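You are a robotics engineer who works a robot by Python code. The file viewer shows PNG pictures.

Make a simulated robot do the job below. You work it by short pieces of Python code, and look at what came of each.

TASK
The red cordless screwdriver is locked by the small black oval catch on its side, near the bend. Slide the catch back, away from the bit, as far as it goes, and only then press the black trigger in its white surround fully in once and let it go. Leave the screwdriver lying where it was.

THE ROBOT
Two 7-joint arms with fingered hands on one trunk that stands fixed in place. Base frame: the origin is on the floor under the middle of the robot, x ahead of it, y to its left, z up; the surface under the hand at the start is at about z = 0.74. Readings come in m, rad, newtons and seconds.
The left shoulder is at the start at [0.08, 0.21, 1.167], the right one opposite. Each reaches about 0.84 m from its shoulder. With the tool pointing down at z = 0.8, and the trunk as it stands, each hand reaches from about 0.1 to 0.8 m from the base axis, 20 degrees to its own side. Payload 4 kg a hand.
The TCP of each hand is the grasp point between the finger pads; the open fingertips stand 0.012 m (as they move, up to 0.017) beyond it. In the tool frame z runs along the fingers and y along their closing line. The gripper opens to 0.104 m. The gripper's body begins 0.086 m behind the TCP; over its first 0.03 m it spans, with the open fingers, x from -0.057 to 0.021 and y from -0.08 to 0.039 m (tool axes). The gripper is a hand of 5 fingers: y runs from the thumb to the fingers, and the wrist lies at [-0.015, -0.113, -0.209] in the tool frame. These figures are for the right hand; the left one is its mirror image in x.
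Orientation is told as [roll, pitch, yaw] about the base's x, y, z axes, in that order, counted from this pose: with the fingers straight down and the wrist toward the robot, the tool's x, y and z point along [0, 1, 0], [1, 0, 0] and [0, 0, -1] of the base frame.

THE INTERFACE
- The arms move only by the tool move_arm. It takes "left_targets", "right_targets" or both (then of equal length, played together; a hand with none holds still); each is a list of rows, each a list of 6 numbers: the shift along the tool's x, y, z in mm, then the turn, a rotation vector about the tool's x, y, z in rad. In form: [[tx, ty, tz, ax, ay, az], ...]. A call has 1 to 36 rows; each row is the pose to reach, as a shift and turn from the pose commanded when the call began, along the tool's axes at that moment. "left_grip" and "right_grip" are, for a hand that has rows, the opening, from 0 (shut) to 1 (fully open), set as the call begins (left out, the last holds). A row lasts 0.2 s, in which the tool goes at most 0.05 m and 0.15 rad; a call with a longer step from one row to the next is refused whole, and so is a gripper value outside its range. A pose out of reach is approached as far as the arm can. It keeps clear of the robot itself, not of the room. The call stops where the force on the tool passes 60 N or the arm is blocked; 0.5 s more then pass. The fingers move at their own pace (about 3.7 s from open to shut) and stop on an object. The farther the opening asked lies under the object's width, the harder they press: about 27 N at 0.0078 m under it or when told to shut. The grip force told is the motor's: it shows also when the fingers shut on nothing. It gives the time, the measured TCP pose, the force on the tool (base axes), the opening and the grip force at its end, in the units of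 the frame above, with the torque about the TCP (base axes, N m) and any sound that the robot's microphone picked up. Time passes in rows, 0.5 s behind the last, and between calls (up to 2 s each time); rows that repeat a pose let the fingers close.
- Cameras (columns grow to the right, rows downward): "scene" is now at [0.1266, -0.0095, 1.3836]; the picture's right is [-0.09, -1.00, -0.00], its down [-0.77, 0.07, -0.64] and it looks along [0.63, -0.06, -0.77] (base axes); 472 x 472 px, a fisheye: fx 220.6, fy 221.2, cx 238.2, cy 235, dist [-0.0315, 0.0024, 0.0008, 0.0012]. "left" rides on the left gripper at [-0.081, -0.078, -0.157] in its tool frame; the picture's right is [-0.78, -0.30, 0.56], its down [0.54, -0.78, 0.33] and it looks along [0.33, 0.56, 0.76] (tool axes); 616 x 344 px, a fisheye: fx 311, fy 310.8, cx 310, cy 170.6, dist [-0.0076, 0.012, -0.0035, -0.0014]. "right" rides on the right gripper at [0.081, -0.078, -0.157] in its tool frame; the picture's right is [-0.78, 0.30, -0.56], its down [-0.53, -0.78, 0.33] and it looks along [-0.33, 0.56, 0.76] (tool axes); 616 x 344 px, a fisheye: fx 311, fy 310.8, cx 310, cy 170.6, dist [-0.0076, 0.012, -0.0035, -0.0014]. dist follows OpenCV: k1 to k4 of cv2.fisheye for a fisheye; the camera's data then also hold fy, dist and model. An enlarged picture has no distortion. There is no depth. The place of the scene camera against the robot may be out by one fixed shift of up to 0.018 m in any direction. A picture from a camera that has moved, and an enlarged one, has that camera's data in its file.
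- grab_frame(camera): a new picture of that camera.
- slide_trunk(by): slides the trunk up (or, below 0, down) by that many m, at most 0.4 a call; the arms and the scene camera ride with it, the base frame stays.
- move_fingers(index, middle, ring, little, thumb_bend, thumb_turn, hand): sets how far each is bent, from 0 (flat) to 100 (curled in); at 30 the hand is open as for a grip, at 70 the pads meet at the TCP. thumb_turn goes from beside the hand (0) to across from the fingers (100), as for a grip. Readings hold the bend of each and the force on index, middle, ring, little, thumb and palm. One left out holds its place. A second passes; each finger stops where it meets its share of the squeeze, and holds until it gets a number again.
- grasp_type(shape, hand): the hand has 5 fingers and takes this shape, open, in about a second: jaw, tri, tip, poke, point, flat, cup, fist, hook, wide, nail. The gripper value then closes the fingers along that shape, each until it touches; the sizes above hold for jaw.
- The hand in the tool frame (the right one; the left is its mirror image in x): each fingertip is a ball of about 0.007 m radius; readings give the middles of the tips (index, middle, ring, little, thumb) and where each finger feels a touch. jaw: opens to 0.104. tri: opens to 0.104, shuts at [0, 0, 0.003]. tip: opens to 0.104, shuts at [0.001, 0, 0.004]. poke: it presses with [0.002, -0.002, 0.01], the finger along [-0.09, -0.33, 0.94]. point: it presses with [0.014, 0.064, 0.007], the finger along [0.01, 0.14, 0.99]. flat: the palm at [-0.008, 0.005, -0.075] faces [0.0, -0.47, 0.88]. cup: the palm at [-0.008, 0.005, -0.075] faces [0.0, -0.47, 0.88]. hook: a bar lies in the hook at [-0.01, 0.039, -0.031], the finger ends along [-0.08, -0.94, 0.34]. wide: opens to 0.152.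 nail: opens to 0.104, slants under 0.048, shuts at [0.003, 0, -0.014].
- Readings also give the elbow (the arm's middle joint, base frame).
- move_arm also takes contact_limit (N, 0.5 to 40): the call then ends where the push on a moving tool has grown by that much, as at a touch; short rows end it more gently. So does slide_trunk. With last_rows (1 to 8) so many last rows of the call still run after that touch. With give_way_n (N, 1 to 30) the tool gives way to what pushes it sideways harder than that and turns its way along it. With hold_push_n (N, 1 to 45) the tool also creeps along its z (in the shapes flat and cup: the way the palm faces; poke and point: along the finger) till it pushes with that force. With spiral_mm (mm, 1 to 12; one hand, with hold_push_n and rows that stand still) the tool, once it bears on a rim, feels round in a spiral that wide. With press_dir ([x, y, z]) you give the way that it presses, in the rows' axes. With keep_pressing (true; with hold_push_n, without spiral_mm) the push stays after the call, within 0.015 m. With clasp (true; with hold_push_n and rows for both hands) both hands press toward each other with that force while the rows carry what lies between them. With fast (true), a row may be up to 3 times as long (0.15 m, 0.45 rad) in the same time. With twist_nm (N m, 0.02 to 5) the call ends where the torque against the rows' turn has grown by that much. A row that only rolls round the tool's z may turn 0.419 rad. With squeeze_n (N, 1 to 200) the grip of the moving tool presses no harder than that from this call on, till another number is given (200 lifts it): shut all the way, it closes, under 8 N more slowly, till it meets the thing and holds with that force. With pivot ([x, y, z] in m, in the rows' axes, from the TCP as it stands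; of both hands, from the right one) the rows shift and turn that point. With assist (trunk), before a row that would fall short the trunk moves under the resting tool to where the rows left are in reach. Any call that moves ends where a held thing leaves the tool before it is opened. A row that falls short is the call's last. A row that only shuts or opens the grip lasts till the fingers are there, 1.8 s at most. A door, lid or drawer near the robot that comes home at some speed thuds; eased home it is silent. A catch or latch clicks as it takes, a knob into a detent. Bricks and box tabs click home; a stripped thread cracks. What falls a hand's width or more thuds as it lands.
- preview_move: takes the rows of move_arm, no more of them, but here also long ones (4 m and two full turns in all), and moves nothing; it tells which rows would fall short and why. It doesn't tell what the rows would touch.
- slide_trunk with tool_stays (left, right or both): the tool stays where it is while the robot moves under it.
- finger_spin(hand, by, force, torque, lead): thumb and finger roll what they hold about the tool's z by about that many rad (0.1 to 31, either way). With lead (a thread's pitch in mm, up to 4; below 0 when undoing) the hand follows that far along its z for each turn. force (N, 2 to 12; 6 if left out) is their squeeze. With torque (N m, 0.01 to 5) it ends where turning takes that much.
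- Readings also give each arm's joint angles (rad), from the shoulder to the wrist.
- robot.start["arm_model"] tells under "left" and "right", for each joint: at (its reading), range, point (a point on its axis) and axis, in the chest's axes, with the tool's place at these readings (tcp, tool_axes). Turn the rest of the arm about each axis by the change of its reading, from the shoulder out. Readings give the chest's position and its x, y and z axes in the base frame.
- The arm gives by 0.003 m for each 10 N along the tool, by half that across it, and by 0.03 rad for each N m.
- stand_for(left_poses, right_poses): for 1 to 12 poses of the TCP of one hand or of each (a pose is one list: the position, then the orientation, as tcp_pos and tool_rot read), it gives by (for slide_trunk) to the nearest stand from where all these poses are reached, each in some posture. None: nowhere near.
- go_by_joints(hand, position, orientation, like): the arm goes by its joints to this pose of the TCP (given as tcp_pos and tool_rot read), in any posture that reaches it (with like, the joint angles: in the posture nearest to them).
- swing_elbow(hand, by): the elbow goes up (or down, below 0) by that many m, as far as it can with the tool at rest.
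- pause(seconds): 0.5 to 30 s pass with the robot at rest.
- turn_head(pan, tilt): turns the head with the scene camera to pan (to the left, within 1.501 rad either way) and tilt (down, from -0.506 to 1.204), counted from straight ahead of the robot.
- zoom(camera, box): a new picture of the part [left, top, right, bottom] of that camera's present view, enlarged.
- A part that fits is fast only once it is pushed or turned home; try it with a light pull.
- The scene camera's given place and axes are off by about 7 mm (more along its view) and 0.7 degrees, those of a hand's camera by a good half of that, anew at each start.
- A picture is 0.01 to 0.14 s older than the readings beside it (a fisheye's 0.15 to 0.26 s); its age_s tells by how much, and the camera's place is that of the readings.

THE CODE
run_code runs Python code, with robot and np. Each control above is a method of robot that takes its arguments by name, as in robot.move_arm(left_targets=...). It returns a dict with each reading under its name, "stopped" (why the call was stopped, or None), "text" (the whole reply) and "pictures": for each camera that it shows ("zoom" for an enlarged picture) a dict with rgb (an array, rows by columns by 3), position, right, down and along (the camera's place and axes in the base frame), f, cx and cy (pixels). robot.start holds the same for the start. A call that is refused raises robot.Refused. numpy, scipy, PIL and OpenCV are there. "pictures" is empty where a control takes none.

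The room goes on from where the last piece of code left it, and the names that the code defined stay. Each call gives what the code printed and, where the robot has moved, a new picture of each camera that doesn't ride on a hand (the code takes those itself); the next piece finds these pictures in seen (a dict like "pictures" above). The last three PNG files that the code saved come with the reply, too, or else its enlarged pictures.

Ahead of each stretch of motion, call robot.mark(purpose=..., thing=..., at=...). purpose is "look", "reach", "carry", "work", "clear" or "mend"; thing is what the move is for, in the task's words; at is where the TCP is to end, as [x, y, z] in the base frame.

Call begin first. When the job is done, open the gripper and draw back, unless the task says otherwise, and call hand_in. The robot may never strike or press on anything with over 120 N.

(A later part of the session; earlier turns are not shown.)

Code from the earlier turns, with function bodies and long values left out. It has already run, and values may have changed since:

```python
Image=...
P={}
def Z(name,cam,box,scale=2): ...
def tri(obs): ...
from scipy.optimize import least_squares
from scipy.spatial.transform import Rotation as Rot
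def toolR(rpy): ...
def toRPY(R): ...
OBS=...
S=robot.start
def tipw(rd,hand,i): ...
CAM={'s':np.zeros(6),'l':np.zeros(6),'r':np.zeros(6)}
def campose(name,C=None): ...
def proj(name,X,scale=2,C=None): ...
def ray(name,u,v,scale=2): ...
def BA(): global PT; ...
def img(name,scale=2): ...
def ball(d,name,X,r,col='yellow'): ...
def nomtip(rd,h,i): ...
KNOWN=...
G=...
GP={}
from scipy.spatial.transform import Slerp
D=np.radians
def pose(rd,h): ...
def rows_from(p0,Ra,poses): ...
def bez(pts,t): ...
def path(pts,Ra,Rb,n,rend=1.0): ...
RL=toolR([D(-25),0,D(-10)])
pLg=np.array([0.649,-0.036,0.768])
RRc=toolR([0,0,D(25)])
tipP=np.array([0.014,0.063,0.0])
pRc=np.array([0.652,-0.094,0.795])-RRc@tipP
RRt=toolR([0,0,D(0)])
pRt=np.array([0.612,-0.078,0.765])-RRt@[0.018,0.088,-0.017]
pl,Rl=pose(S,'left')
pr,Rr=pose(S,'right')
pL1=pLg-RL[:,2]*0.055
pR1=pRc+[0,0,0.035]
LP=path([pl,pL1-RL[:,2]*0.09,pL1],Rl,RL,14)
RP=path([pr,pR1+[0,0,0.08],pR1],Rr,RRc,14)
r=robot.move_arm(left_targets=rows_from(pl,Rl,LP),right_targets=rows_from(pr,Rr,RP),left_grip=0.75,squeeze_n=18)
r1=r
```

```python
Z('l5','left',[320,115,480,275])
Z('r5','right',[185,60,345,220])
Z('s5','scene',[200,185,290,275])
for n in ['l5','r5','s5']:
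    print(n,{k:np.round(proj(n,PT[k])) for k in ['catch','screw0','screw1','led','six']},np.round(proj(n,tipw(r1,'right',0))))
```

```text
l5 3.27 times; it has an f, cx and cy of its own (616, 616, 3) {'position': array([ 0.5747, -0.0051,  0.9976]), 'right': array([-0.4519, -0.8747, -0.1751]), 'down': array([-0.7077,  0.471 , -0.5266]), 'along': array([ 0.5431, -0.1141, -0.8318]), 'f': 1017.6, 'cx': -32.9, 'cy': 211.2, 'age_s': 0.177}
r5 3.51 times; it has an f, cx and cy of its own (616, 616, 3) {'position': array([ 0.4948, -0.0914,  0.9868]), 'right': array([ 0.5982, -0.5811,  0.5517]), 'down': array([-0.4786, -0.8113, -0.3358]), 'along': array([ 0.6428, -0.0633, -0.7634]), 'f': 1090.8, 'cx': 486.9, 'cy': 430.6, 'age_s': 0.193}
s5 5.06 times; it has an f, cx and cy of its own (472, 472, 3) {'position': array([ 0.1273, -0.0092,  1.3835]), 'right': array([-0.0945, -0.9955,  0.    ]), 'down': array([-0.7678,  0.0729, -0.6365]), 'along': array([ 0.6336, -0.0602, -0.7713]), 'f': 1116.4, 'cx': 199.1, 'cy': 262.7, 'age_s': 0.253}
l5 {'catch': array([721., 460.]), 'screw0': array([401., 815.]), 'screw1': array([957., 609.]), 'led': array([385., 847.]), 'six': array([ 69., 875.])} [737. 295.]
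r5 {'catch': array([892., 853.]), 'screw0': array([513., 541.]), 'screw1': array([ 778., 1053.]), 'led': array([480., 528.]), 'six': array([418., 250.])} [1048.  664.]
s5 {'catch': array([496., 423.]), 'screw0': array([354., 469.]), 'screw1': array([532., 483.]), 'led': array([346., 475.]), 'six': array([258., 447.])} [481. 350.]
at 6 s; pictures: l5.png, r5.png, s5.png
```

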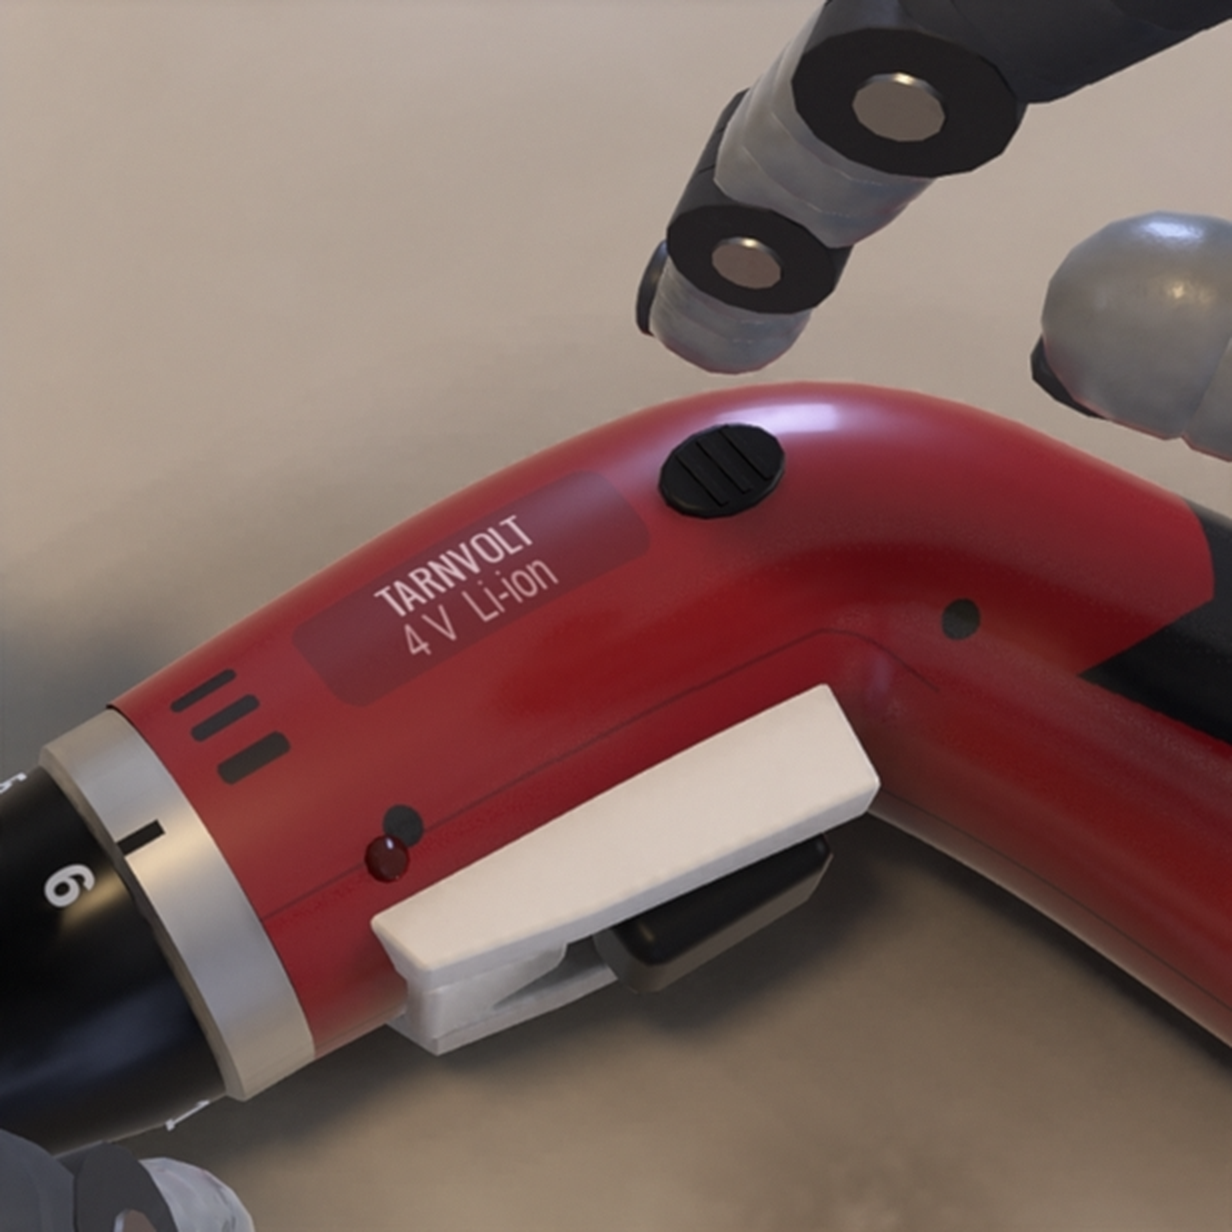

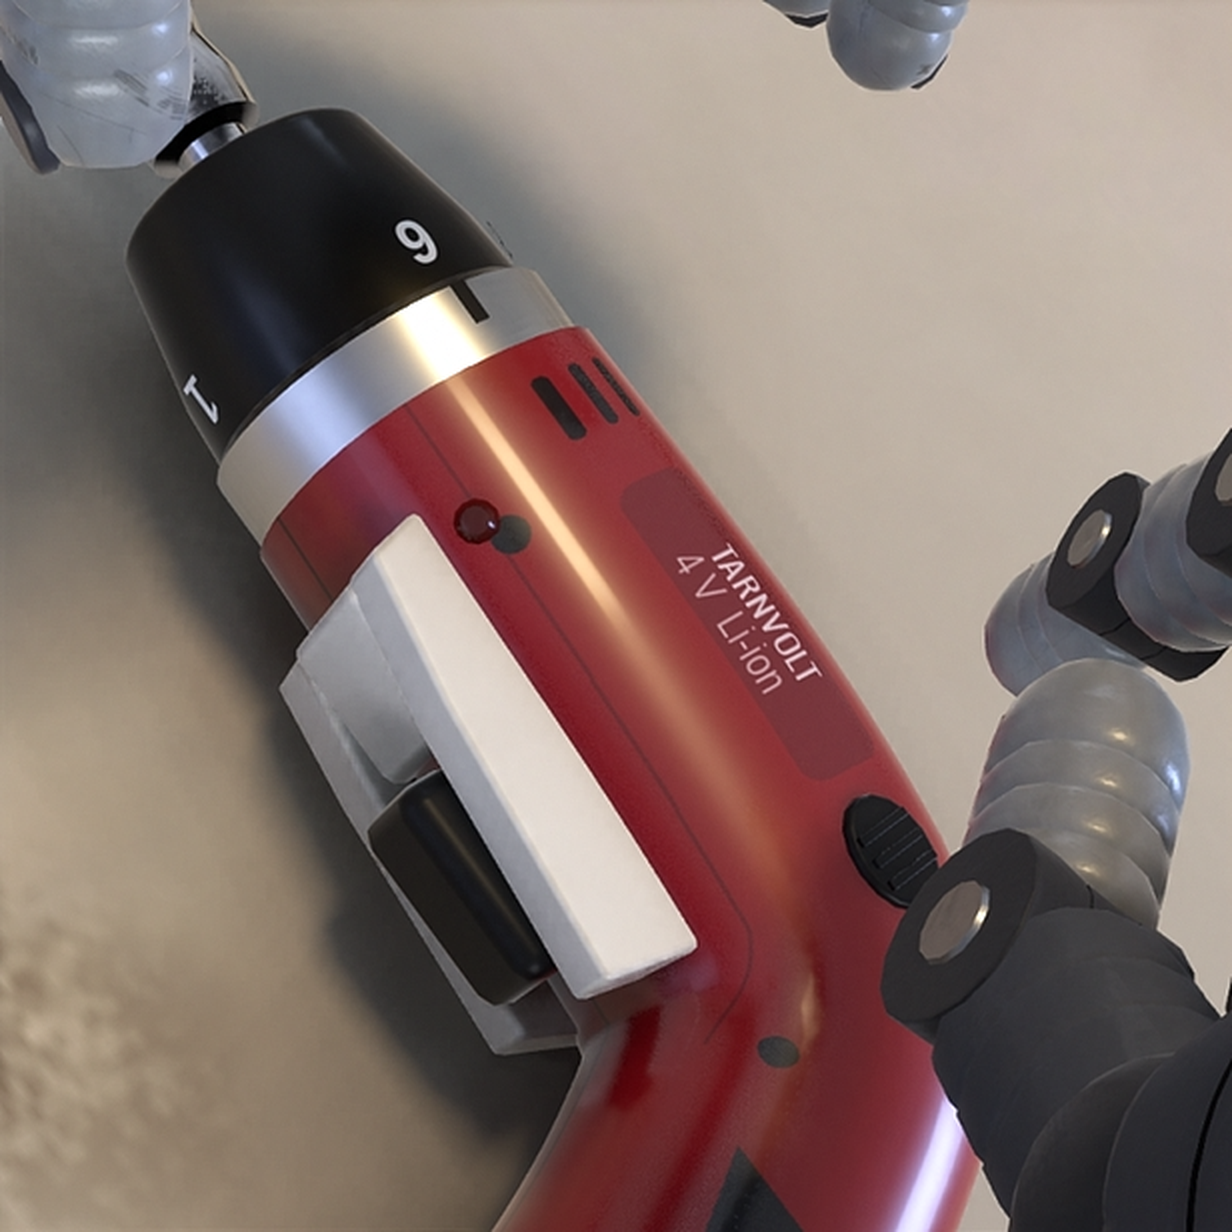

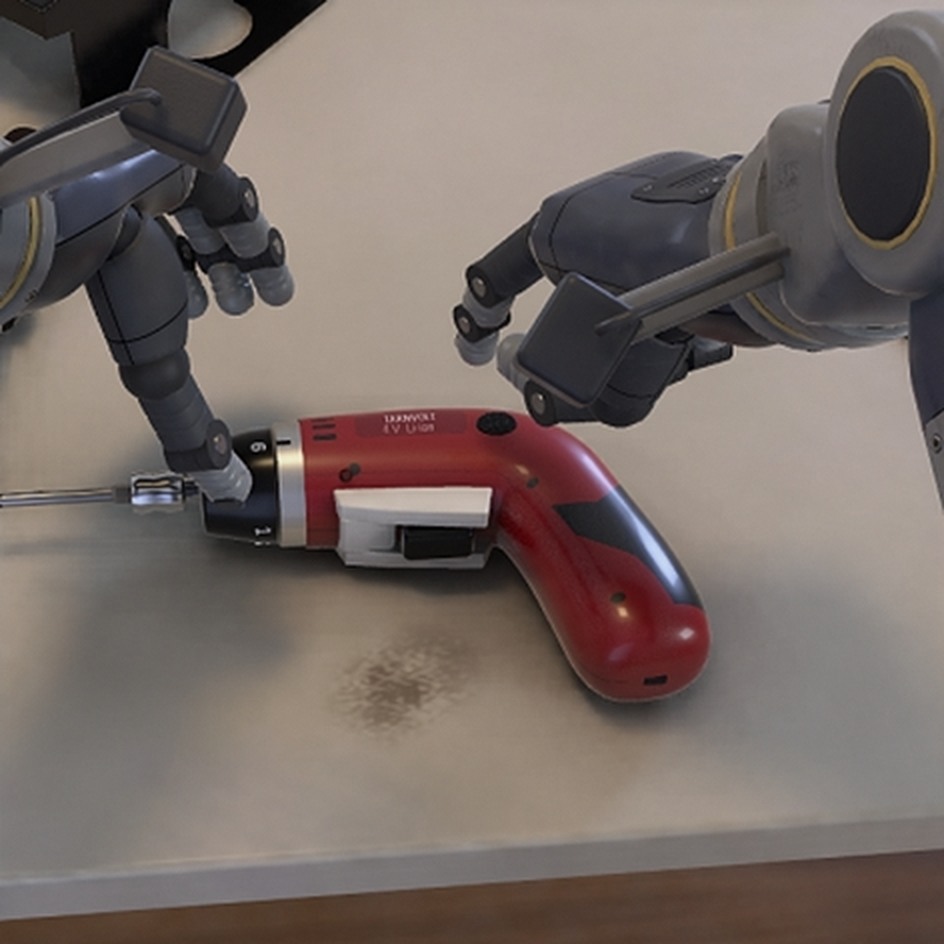

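```python
def shot(name): 
    z=P[name];return name[0]+str(tuple(np.round(np.r_[z['position'],z['along']],4).tolist()))
SH={}
def campose(name,C=None):
    C=CAM if C is None else C
    z=P[name];R=np.array([z['right'],z['down'],z['along']]).T
    if 'shot' not in z: z['shot']=shot(name)
    e=C[name[0]]+C.get(z['shot'],0)
    return z['position']+R@e[:3], R@Rot.from_rotvec(e[3:]).as_matrix()
def BA(show=8):
    global PT
    ks=list(OBS);sh=sorted({shot(o[0]) for k in ks for o in OBS[k]});ck=['s','l','r']+sh;m=6*len(ck)
    sig=np.concatenate([[.009]*6,[.003]*3,[.005]*3,[.003]*3,[.005]*3]+[[.0005]*3+[.0015]*3]*len(sh))
    x0=np.concatenate([CAM.get(c,np.zeros(6)) for c in ck]+[tri(OBS[k])[0] for k in ks])
    by={}
    for i,k in enumerate(ks):
        for n,u,v in OBS[k]: by.setdefault(n,[]).append((i,u,v))
    by={n:np.array(v) for n,v in by.items()}
    def res(x):
        C={c:x[6*i:6*i+6] for i,c in enumerate(ck)};X=x[m:].reshape(-1,3);r=[x[:m]/sig]
        for n,a in by.items(): r.append(((proj(n,X[a[:,0].astype(int)],C=C)-a[:,1:])/2).ravel())
        for n,u,v,Y,s in KNOWN: r.append((proj(n,Y,C=C)-[u,v])/s)
        return np.concatenate(r)
    s=least_squares(res,x0,loss='soft_l1',x_scale=0.01);x=s.x
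    CAM.update({c:x[6*i:6*i+6] for i,c in enumerate(ck)});PT=dict(zip(ks,x[m:].reshape(-1,3)))
    cov=np.linalg.inv(s.jac.T@s.jac);print('cost',s.cost,'sd',np.sqrt(np.diag(cov))[m:m+3])
    for k in ks[:show]: print(k,PT[k],[round(float(np.linalg.norm(proj(n,PT[k])-[u,v])),1) for n,u,v in OBS[k]])
OBS['catch']+=[('l5',722,469),('s5',495,422)]
OBS['screw0']+=[('l5',404,825),('r5',509,534),('s5',353,469)]
OBS['screw1']+=[('l5',960,619),('r5',778,1051),('s5',532,483)]
OBS['led']+=[('l5',387,858),('r5',476,521),('s5',345,475)]
OBS['six']+=[('l5',69,886),('r5',416,242),('s5',258,447)]
OBS['usb']+=[('s5',655,680)];OBS['screw2']+=[('s5',617,597)]
KNOWN+=[('l5',730,298,tipw(r1,'right',0),10),('r5',1050,638,tipw(r1,'right',0),10),('s5',476,346,tipw(r1,'right',0),4),('r5',886,33,tipw(r1,'left',0),10),('s5',276,286,tipw(r1,'left',0),4),('s5',235,295,tipw(r1,'left',1),4)]
OBS['dip5']=[('l5',746,263),('r5',1089,538),('s5',464,324)];OBS['pip5']=[('l5',899,107),('s5',479,288)]
BA()
for n,u,v,X,s in KNOWN[-6:]: print(n,proj(n,X)-[u,v])
print('tip seen',tri([('l5',730,298),('r5',1050,638),('s5',476,346)]),tipw(r1,'right',0))
p,R=pose(r1,'right');print('dip,pip',(PT['dip5']-p)@R,(PT['pip5']-p)@R, 'thumb IP cap',(tri([('r5',953,922),('s5',538,404)])[0]-p)@R)
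G5={'wTL':[(371,921),(417,513)],'wTLf':[(415,977),(375,551)],'wTR':[(826,684),(696,944)],'wTRf':[(880,779),(603,978)],'wTRfl':[(868,810),(580,1000)],'wBRf':[None,(494,1054)],'wBLf':[(437,1053),(279,688)],
'tTL':[(645,963),(397,803)],'tBL':[(640,992),(368,836)],'tTR':[(828,863),(520,977)],'tBR':[(812,897),(493,1003)]}
for k,v in G5.items():
    o=[('l1',)+G[k][0],('r1',)+G[k][1],('r5',)+v[1]]+([('l5',)+v[0]] if v[0] else [])
    GP[k],e=tri(o);print(k,GP[k],np.array(e))
def onz(name,u,v,z):
    p,d=ray(name,u,v);return p+d*(z-p[2])/d[2]
zc=PT['catch'][2]
print('catch ends',onz('l5',662,492,zc),onz('l5',780,445,zc),'ridge',onz('l5',703,441,zc),onz('l5',741,492,zc))
print('ring mark',tri([('l5',160,828),('r5',480,318),('r1',287,155)]),tri([('l5',121,848),('r5',458,285),('r1',236,122)]))
print('ring back edge',onz('l5',195,812,0.7875))
```

```text
cost 26.504159287517325 sd [0.001  0.0005 0.0012]
catch [ 0.6502 -0.1029  0.7893] [1.6, 1.1, 0.7, 0.8, 0.1, 0.5, 0.9]
screw1 [ 0.6239 -0.1128  0.7859] [0.6, 2.3, 0.3, 1.0, 0.4, 0.4, 1.4, 0.6]
screw2 [ 0.5692 -0.1349  0.7882] [0.5, 0.8, 0.2, 0.1]
screw0 [ 0.6349 -0.0504  0.7864] [1.5, 1.2, 0.5, 1.3, 0.7, 1.0, 1.1, 0.8]
led [ 0.6332 -0.0472  0.7852] [1.4, 1.2, 0.3, 0.8, 0.7, 0.1, 1.0, 0.2]
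usb [ 0.5499 -0.147   0.7655] [0.9, 0.1, 0.4, 0.5]
six [ 0.6472 -0.0168  0.7872] [0.6, 0.6, 0.6, 0.6, 1.3, 0.8, 0.6, 0.5]
hole [0.882  0.0226 0.745 ] [0.3, 0.3, 1.1, 0.4]
l5 [-1.2423  0.3868]
r5 [ 4.714  20.7217]
s5 [4.7782 2.3083]
r5 [-3.5569 -2.4059]
s5 [-4.0176  0.4323]
s5 [-3.5168  3.6877]
tip seen (array([ 0.6478, -0.094 ,  0.8323]), [np.float64(0.3), np.float64(0.2), np.float64(0.1)]) [ 0.6495 -0.0958  0.8293]
dip,pip [ 0.0231  0.0585 -0.0192] [ 0.0226  0.0511 -0.043 ] thumb IP cap [ 0.0263  0.008  -0.0293]
wTL [ 0.6294 -0.0427  0.7819] [0.1 0.1 0.3 0.1]
wTLf [ 0.6225 -0.044   0.7813] [0.6 0.4 0.4 0.8]
wTR [ 0.6263 -0.0986  0.7816] [0.1 0.  0.1 0. ]
wTRf [ 0.6145 -0.0957  0.7824] [0.5 0.3 0.5 0.4]
wTRfl [ 0.6146 -0.0958  0.7743] [0.2 0.1 0.4 0.1]
wBRf [ 0.6156 -0.0957  0.7494] [0.  0.2 0.2]
wBLf [ 0.6205 -0.046   0.7505] [0.2 0.1 0.  0.1]
tTL [ 0.6137 -0.0674  0.769 ] [0.3 0.6 0.4 0.2]
tBL [ 0.6133 -0.0674  0.7599] [0.2 0.2 0.1 0.1]
tTR [ 0.613  -0.0905  0.7699] [0.3 0.3 0.2 0.3]
tBR [ 0.6131 -0.0905  0.7602] [0.1 0.5 0.5 0.9]
catch ends [ 0.6514 -0.0957  0.7893] [ 0.6493 -0.1099  0.7893] ridge [ 0.6542 -0.1034  0.7893] [ 0.6469 -0.1027  0.7893]
ring mark (array([ 0.6473, -0.0281,  0.7885]), [np.float64(0.1), np.float64(0.2), np.float64(0.2)]) (array([ 0.6474, -0.0235,  0.7886]), [np.float64(0.1), np.float64(0.2), np.float64(0.2)])
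ring back edge [ 0.6472 -0.0324  0.7875]
at 6 s; pictures: none, as the robot has not moved
```

```python
def brief(r,hs=('left','right')):
    print('t',r['time_s'],'stopped',r['stopped'])
    for l in r['text'].split('\n'):
        if any(s in l for s in ['joint','elbow','chest','trunk travel','head pan','time_s','_shape']): continue
        if l.startswith('left') and 'left' not in hs: continue
        if l.startswith('right') and 'right' not in hs: continue
        print(' ',l)
pLg=np.array([0.6473,-0.035,0.769])
p,R=pose(r1,'left')
robot.mark(purpose="reach",thing="the red cordless screwdriver",at=[float(v) for v in pLg])
r=robot.move_arm(left_targets=rows_from(p,R,path([p,pLg],R,R,6)),contact_limit=8)
brief(r,['left'])
if not r['stopped']:
    r=robot.move_fingers(hand='left',index=70,middle=70,thumb_bend=70);brief(r,['left'])
r2=r
Z('l6','left',[300,20,540,290],1);Z('r6','right',[170,50,340,220]);Z('s6','scene',[200,185,290,275])
```

```text
t 8.2 stopped None
  left_tcp_pos: [0.649, -0.0366, 0.7693]
  left_tool_rot: [-0.437, 0.0, -0.172]
  left_force: [0.6, 0.4, -0.3]
  left_torque: [0.01, -0.03, 0.01]
  left_gripper_width: 0.0781
  left_gripper_force: 0.1
  left_bend: [40.0, 40.0, 40.0, 40.0, 40.0, 99.0]
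  left_finger forces: [0.0, 0.0, 0.0, 0.1, 0.0, 0.0]
  left_fingertips: [[-0.0055, 0.0465, 0.0038], [0.0116, 0.0468, 0.0046], [0.0275, 0.0469, -0.0002], [0.0434, 0.0477, -0.0138], [0.0008, -0.0457, 0.003]]
t 9.4 stopped None
  left_tcp_pos: [0.6474, -0.037, 0.77]
  left_tool_rot: [-0.436, -0.002, -0.171]
  left_force: [-0.7, 0.6, 2.3]
  left_mean force: [-0.32, -0.13, 0.8]
  left_torque: [-0.04, -0.08, -0.04]
  left_gripper_width: 0.04
  left_gripper_force: 11.1
  left_bend: [43.0, 45.0, 40.0, 40.0, 69.0, 100.0]
  left_finger forces: [3.5, 6.9, 0.0, 0.0, 12.2, 0.1]
  left_fingertips: [[-0.0097, 0.0393, 0.0077], [0.0132, 0.0377, 0.0086], [0.0275, 0.0469, -0.0002], [0.0434, 0.0477, -0.0138], [-0.0019, -0.0159, 0.005]]
  left_touch: [[-0.0099, 0.0335, 0.0075], [0.0117, 0.0335, 0.0076], -, -, [-0.0018, -0.0102, 0.0049]]
l6 1.68 times; it has an f, cx and cy of its own (616, 616, 3) {'position': array([ 0.57  , -0.0297,  0.9487]), 'right': array([-0.4509, -0.8752, -0.1755]), 'down': array([-0.7057,  0.4699, -0.5302]), 'along': array([ 0.5465, -0.1152, -0.8295]), 'f': 523.1, 'cx': 49.7, 'cy': 349.9, 'age_s': 0.193}
r6 3.22 times; it has an f, cx and cy of its own (616, 616, 3) {'position': array([ 0.4945, -0.0914,  0.987 ]), 'right': array([ 0.598 , -0.5812,  0.5519]), 'down': array([-0.4786, -0.8113, -0.3359]), 'along': array([ 0.643 , -0.0634, -0.7632]), 'f': 1002.0, 'cx': 513.7, 'cy': 442.8, 'age_s': 0.175}
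s6 5.06 times; it has an f, cx and cy of its own (472, 472, 3) {'position': array([ 0.1265, -0.0091,  1.3837]), 'right': array([-0.0945, -0.9955,  0.    ]), 'down': array([-0.7675,  0.0728, -0.6369]), 'along': array([ 0.6341, -0.0602, -0.7709]), 'f': 1116.4, 'cx': 199.1, 'cy': 262.7, 'age_s': 0.235}
at 9 s; pictures: scene, l6.png, r6.png, s6.png
```

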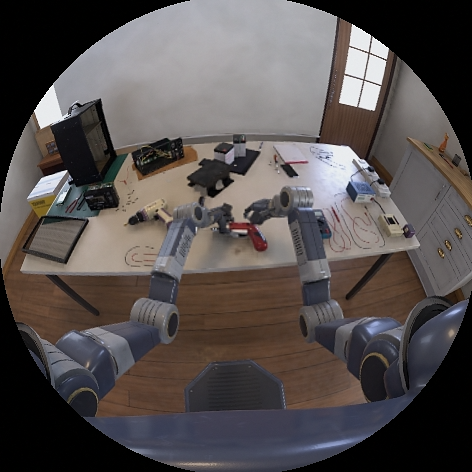

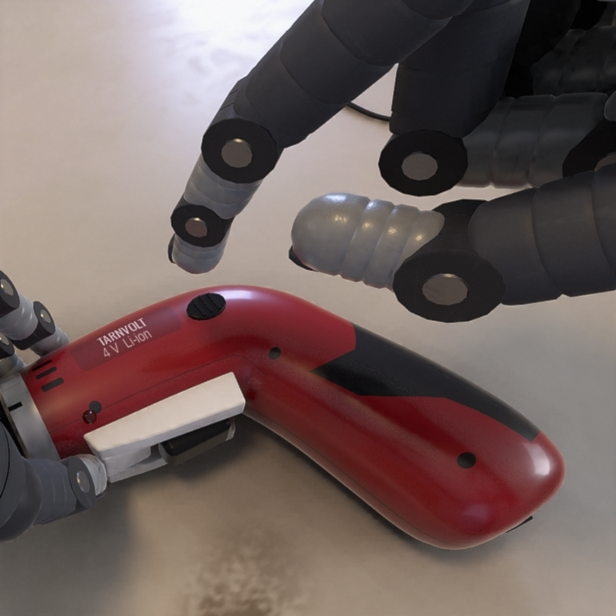

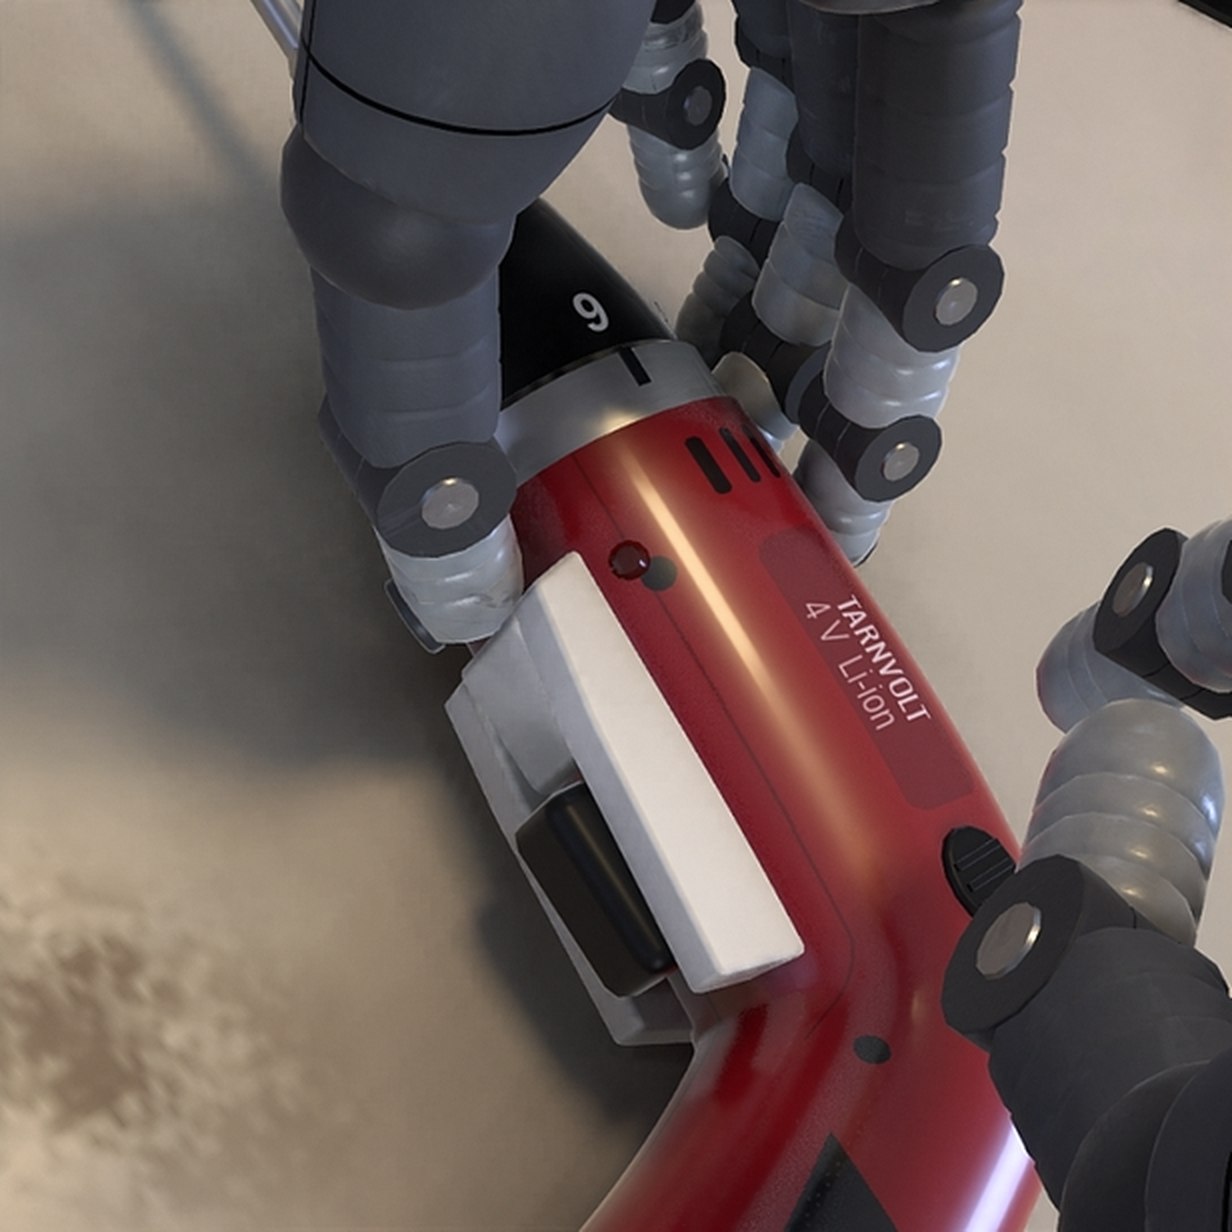

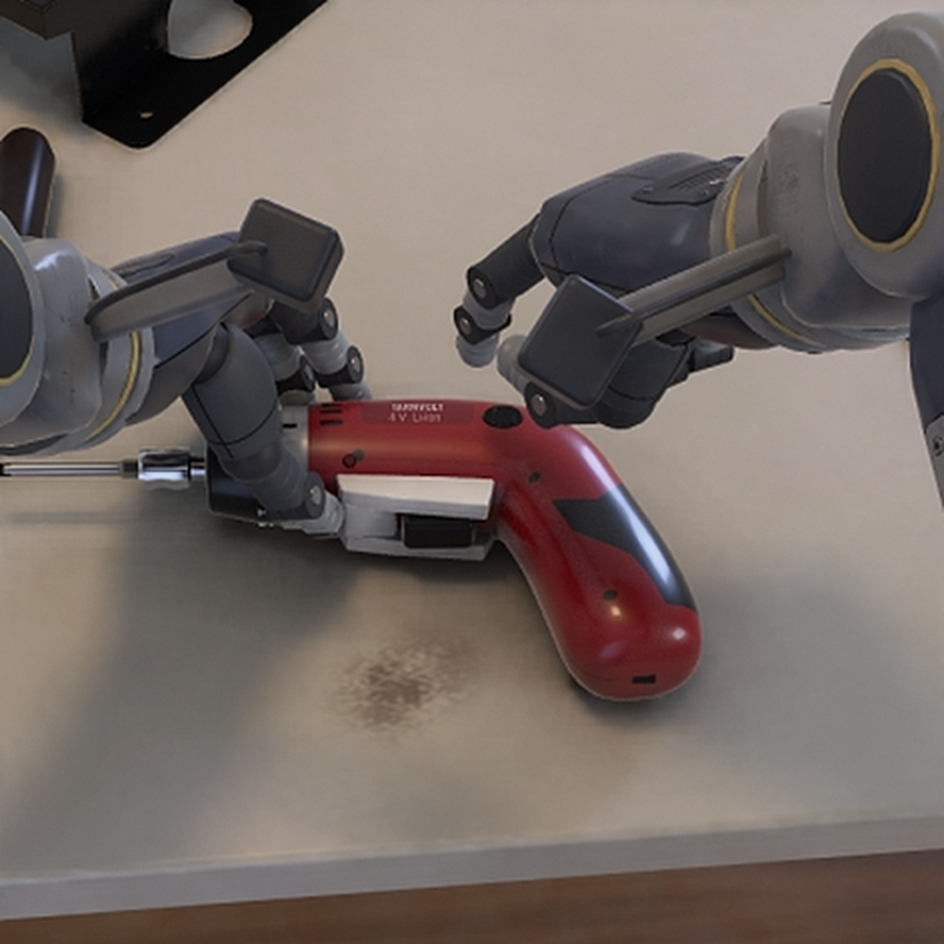

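```python
Z('l7','left',[345,90,475,220])
M=dict(PT);M.update(GP)
def fitpose(obs,x0=np.zeros(6)):
    c=np.array([0.63,-0.08,0.766])
    def T(x,X): return Rot.from_rotvec(x[3:]).apply(np.array(X)-c)+c+x[:3]
    def res(x): return np.concatenate([proj(n,T(x,M[k]))-[u,v] for k,n,u,v in obs])
    s=least_squares(res,x0,x_scale=0.01,loss='soft_l1',f_scale=3);print('shift',s.x[:3],'rot deg',np.degrees(s.x[3:]),'res',np.round(np.linalg.norm(res(s.x).reshape(-1,2),axis=1),1))
    return (lambda X:T(s.x,X)),Rot.from_rotvec(s.x[3:]).as_matrix()
ob=[('six','r6',590,312),('led','r6',629,560),('screw0','r6',659,573),('screw1','r6',871,1049),('wTR','r6',803,949),('wBRf','r6',617,1045),('wTL','r6',576,550),
('catch','l6',412,610),('screw1','l6',549,707),('screw2','l6',933,921),('screw0','l6',190,812),('led','l6',181,832),
('catch','s6',503,416),('screw1','s6',535,477),('screw2','s6',610,595),('usb','s6',644,679),('led','s6',349,461)]
T,RT=fitpose(ob)
for k in ['catch','tTL','tBL','tTR','tBR','wTRfl','screw0','screw1','led']: print(k,T(M[k]),proj('l7',T(M[k])))
print('tip',tipw(r2,'right',0),proj('l7',tipw(r2,'right',0)),r2['right_tcp_pos'])
```

```text
l7 4.04 times; it has an f, cx and cy of its own (616, 616, 3) {'position': array([ 0.57  , -0.0297,  0.9487]), 'right': array([-0.4509, -0.8752, -0.1755]), 'down': array([-0.7057,  0.4699, -0.5302]), 'along': array([ 0.5465, -0.1152, -0.8295]), 'f': 1256.8, 'cx': -142.2, 'cy': 381.4, 'age_s': 0.193}
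shift [ 0.0061 -0.0013  0.0001] rot deg [ 0.4566 -0.151  -3.7474] res [1.5 1.2 0.7 0.9 2.2 1.6 1.5 3.1 1.  0.2 2.6 2.  3.  3.1 3.4 2.9 4.1]
catch [ 0.6547 -0.1056  0.7893] [467.338  553.6648]
tTL [ 0.6207 -0.0677  0.7691] [ 297.4164 1272.6371]
tBL [ 0.6203 -0.0676  0.7601] [ 297.4938 1319.6261]
tTR [ 0.6184 -0.0907  0.7699] [ 582.9019 1137.1064]
tBR [ 0.6185 -0.0906  0.7601] [ 566.7646 1187.2313]
wTRfl [ 0.6196 -0.0962  0.7742] [ 642.5947 1062.107 ]
screw0 [ 0.6428 -0.0522  0.7867] [ -64.4793 1037.2254]
screw1 [ 0.6278 -0.1138  0.7857] [795.7682 781.6993]
led [ 0.6413 -0.0489  0.7856] [ -92.2827 1083.2534]
tip [ 0.6494 -0.0959  0.8296] [435.7152 289.6516] [0.5992, -0.1341, 0.8295]
at 9 s; pictures: l7.png
```

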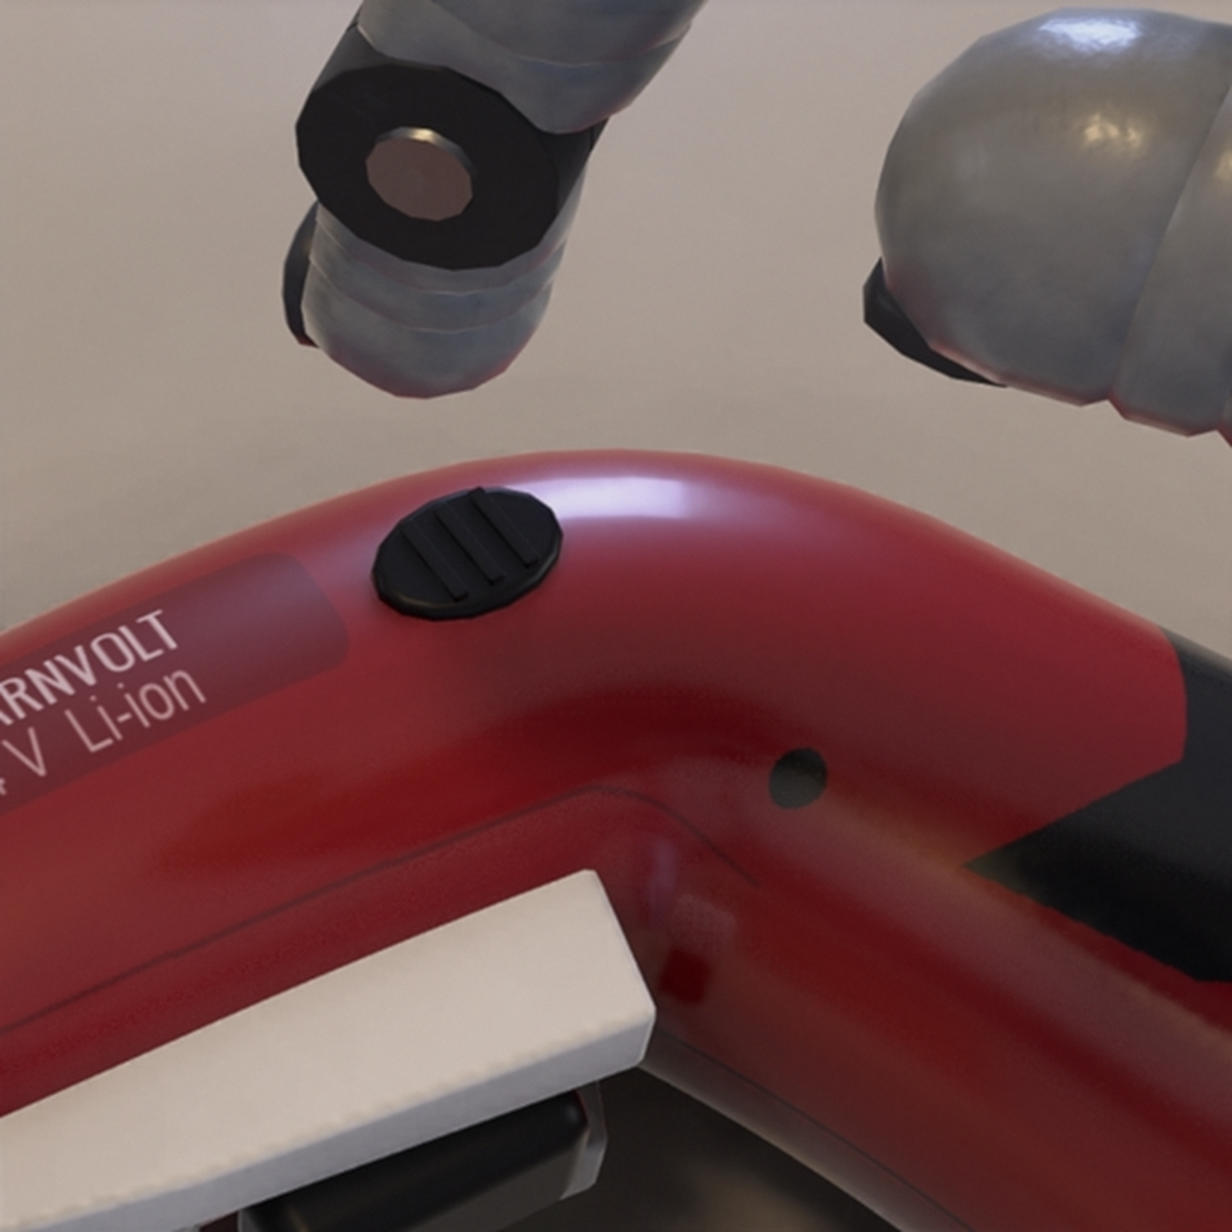

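```python
ub=RT@np.array([0,-1.,0]);ub[2]=0;ub/=np.linalg.norm(ub)
cat=T(M['catch']);p,R=pose(r2,'right');tipP=np.array([0.0145,0.0617,0.0])
tgt=cat-ub*0.0055+[0,0,0.007]-R@tipP
print(p,tgt)
up=np.array([0,0,1.])
ps=path([p,tgt+up*0.018,tgt+up*0.003],R,R,5)+[(tgt+up*(0.003-0.001*i),R) for i in range(1,8)]
robot.mark(purpose="reach",thing="the small black oval catch",at=[float(v) for v in tgt])
r=robot.move_arm(right_targets=rows_from(p,R,ps),contact_limit=3.5);brief(r);r3=r
Z('l8','left',[345,90,475,220]);Z('s8','scene',[215,200,275,260])
print(tipw(r,'right',0),cat)
```

```text
[ 0.5992 -0.1341  0.8295] [ 0.6052 -0.1393  0.7961]
t 12.5 stopped None
  left_tcp_pos: [0.6477, -0.0373, 0.7704]
  left_tool_rot: [-0.442, -0.002, -0.17]
  left_force: [-0.5, 0.5, 3.3]
  left_torque: [-0.03, -0.05, 0.05]
  left_gripper_width: 0.0401
  left_gripper_force: 12.7
  left_bend: [42.0, 44.0, 40.0, 40.0, 71.0, 100.0]
  left_finger forces: [4.4, 7.7, 0.1, 0.0, 13.3, 0.1]
  left_fingertips: [[-0.009, 0.0395, 0.0066], [0.0135, 0.0384, 0.0088], [0.0275, 0.0469, -0.0002], [0.0434, 0.0477, -0.0138], [-0.0014, -0.0143, 0.0049]]
  left_touch: [[-0.0082, 0.0352, 0.0067], [0.012, 0.0349, 0.0075], -, -, [0.0006, -0.0095, 0.0045]]
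  right_tcp_pos: [0.6042, -0.1395, 0.7923]
  right_tool_rot: [0.007, -0.001, 0.435]
  right_force: [-0.7, 0.0, 0.0]
  right_torque: [0.01, 0.01, -0.01]
  right_gripper_width: 0.0961
  right_gripper_force: 0.0
  right_bend: [29.0, 100.0, 100.0, 100.0, 98.0, 87.0]
  right_finger forces: [0.2, 0.0, 0.1, 0.0, 0.0, 0.1]
  right_fingertips: [[0.0135, 0.0616, 0.0001], [-0.0099, -0.0079, -0.0584], [-0.0248, -0.01, -0.0627], [-0.0376, -0.0106, -0.0668], [0.0179, 0.0305, -0.0279]]
l8 4.04 times; it has an f, cx and cy of its own (616, 616, 3) {'position': array([ 0.5703, -0.0298,  0.9492]), 'right': array([-0.4496, -0.8761, -0.1742]), 'down': array([-0.7065,  0.4681, -0.5308]), 'along': array([ 0.5466, -0.1155, -0.8294]), 'f': 1256.8, 'cx': -142.2, 'cy': 381.4, 'age_s': 0.2}
s8 7.74 times; it has an f, cx and cy of its own (472, 472, 3) {'position': array([ 0.1265, -0.0093,  1.3836]), 'right': array([-0.0945, -0.9955, -0.0001]), 'down': array([-0.7675,  0.0729, -0.6369]), 'along': array([ 0.6341, -0.0601, -0.7709]), 'f': 1706.5, 'cx': 181.8, 'cy': 275.9, 'age_s': 0.242}
[ 0.6544 -0.1013  0.7924] [ 0.6547 -0.1056  0.7893]
at 13 s; pictures: scene, l8.png, s8.png
```

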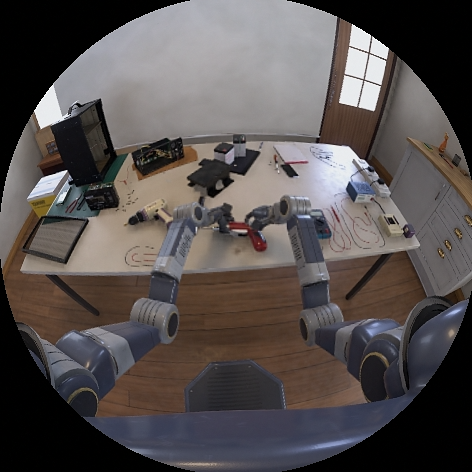

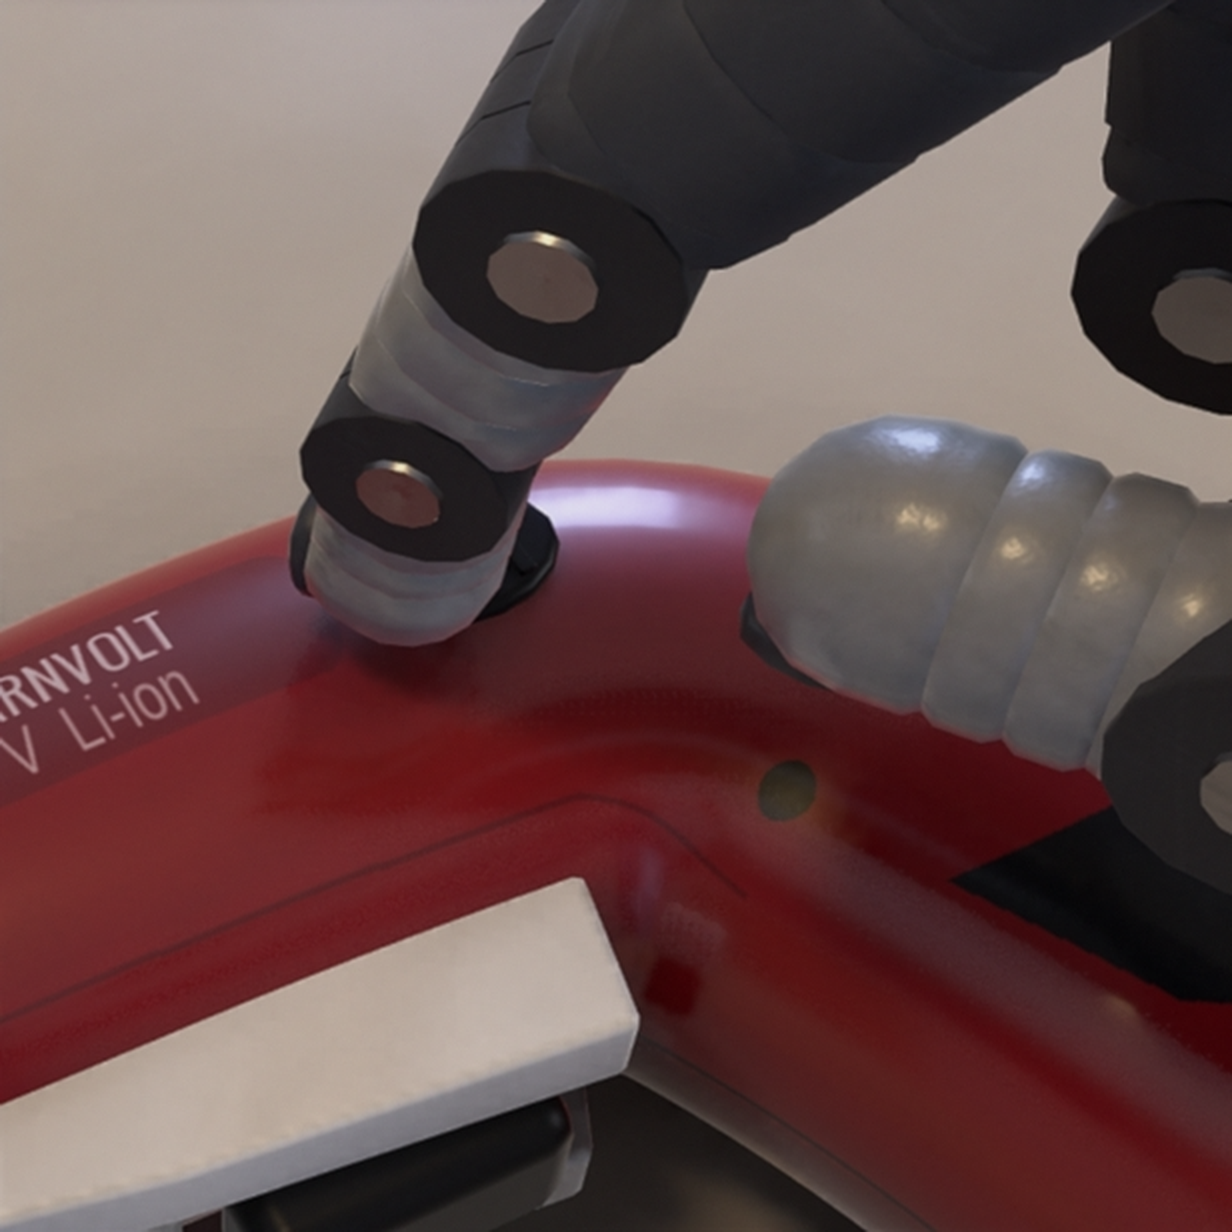

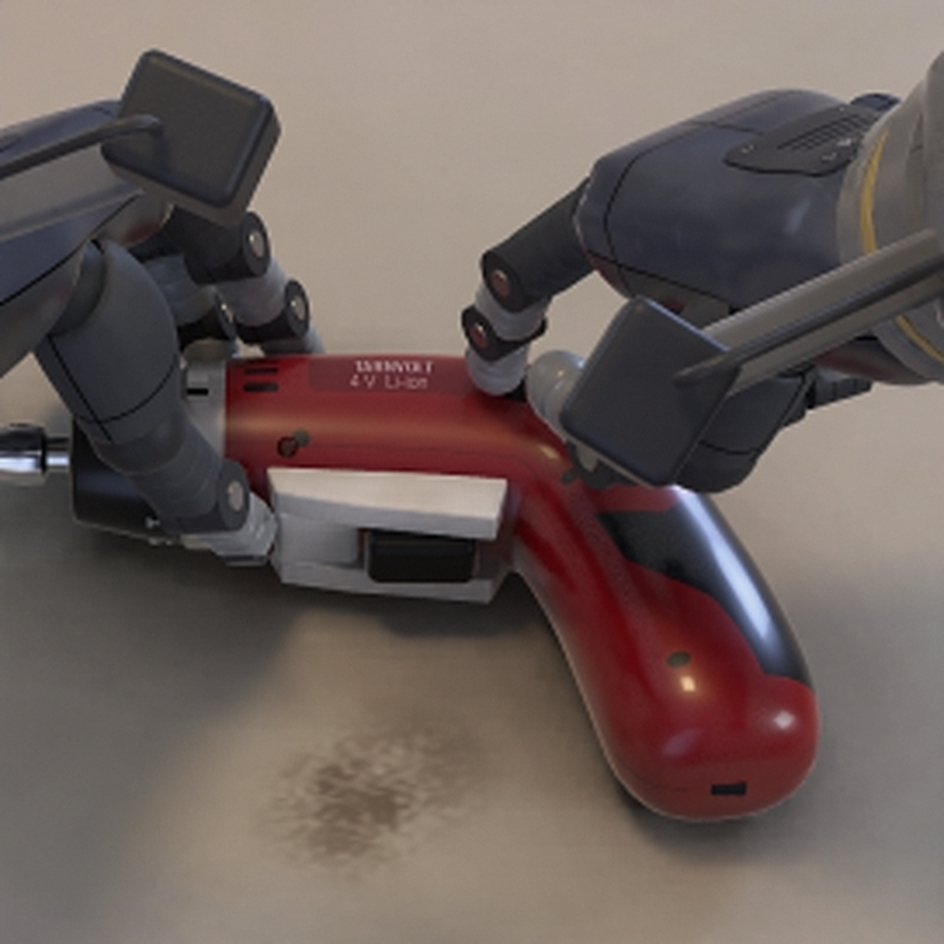

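```python
Z('r8','right',[225,70,345,190])
ob=[('screw1','l8',787,790),('wTR','l8',582,877),('wTRf','l8',638,1014),('screw2','s8',679,659),('usb','s8',728,789),('led','s8',289,446),('screw0','s8',302,438),('wTR','s8',507,479),('wBRf','s8',490,603),('wTL','s8',269,470)]
T,RT=fitpose(ob)
cat=T(M['catch']);print('catch',cat)
print('dip',tri([('l8',398,494),('s8',480,335)]),'tip',tri([('l8',410,548),('s8',496,366)]))
p,R=pose(r3,'right');print('dip from kin',p+R@[0.0231,0.0585,-0.0192])
print({k:np.round(proj('r8',T(M[k]))) for k in ['led','screw0','wTL','wTR','catch']})
```

```text
r8 4.84 times; it has an f, cx and cy of its own (616, 616, 3) {'position': array([ 0.4996, -0.0972,  0.9501]), 'right': array([ 0.5968, -0.5815,  0.5528]), 'down': array([-0.4799, -0.8109, -0.3348]), 'along': array([ 0.643 , -0.0654, -0.7631]), 'f': 1505.2, 'cx': 439.0, 'cy': 519.0, 'age_s': 0.183}
shift [ 0.0084 -0.0024 -0.0025] rot deg [-0.5177 -1.013  -5.1987] res [3.6 0.6 4.7 1.4 2.1 1.1 2.  1.2 5.7 3.7]
catch [ 0.6561 -0.1067  0.7874]
dip (array([ 0.6496, -0.0944,  0.8114]), [np.float64(0.1), np.float64(0.1)]) tip (array([ 0.654 , -0.0994,  0.796 ]), [np.float64(0.5), np.float64(0.5)])
dip from kin [ 0.6476 -0.094   0.8117]
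{'led': array([402., 282.]), 'screw0': array([450., 305.]), 'wTL': array([309., 266.]), 'wTR': array([688., 945.]), 'catch': array([995., 831.])}
at 13 s; pictures: r8.png
```

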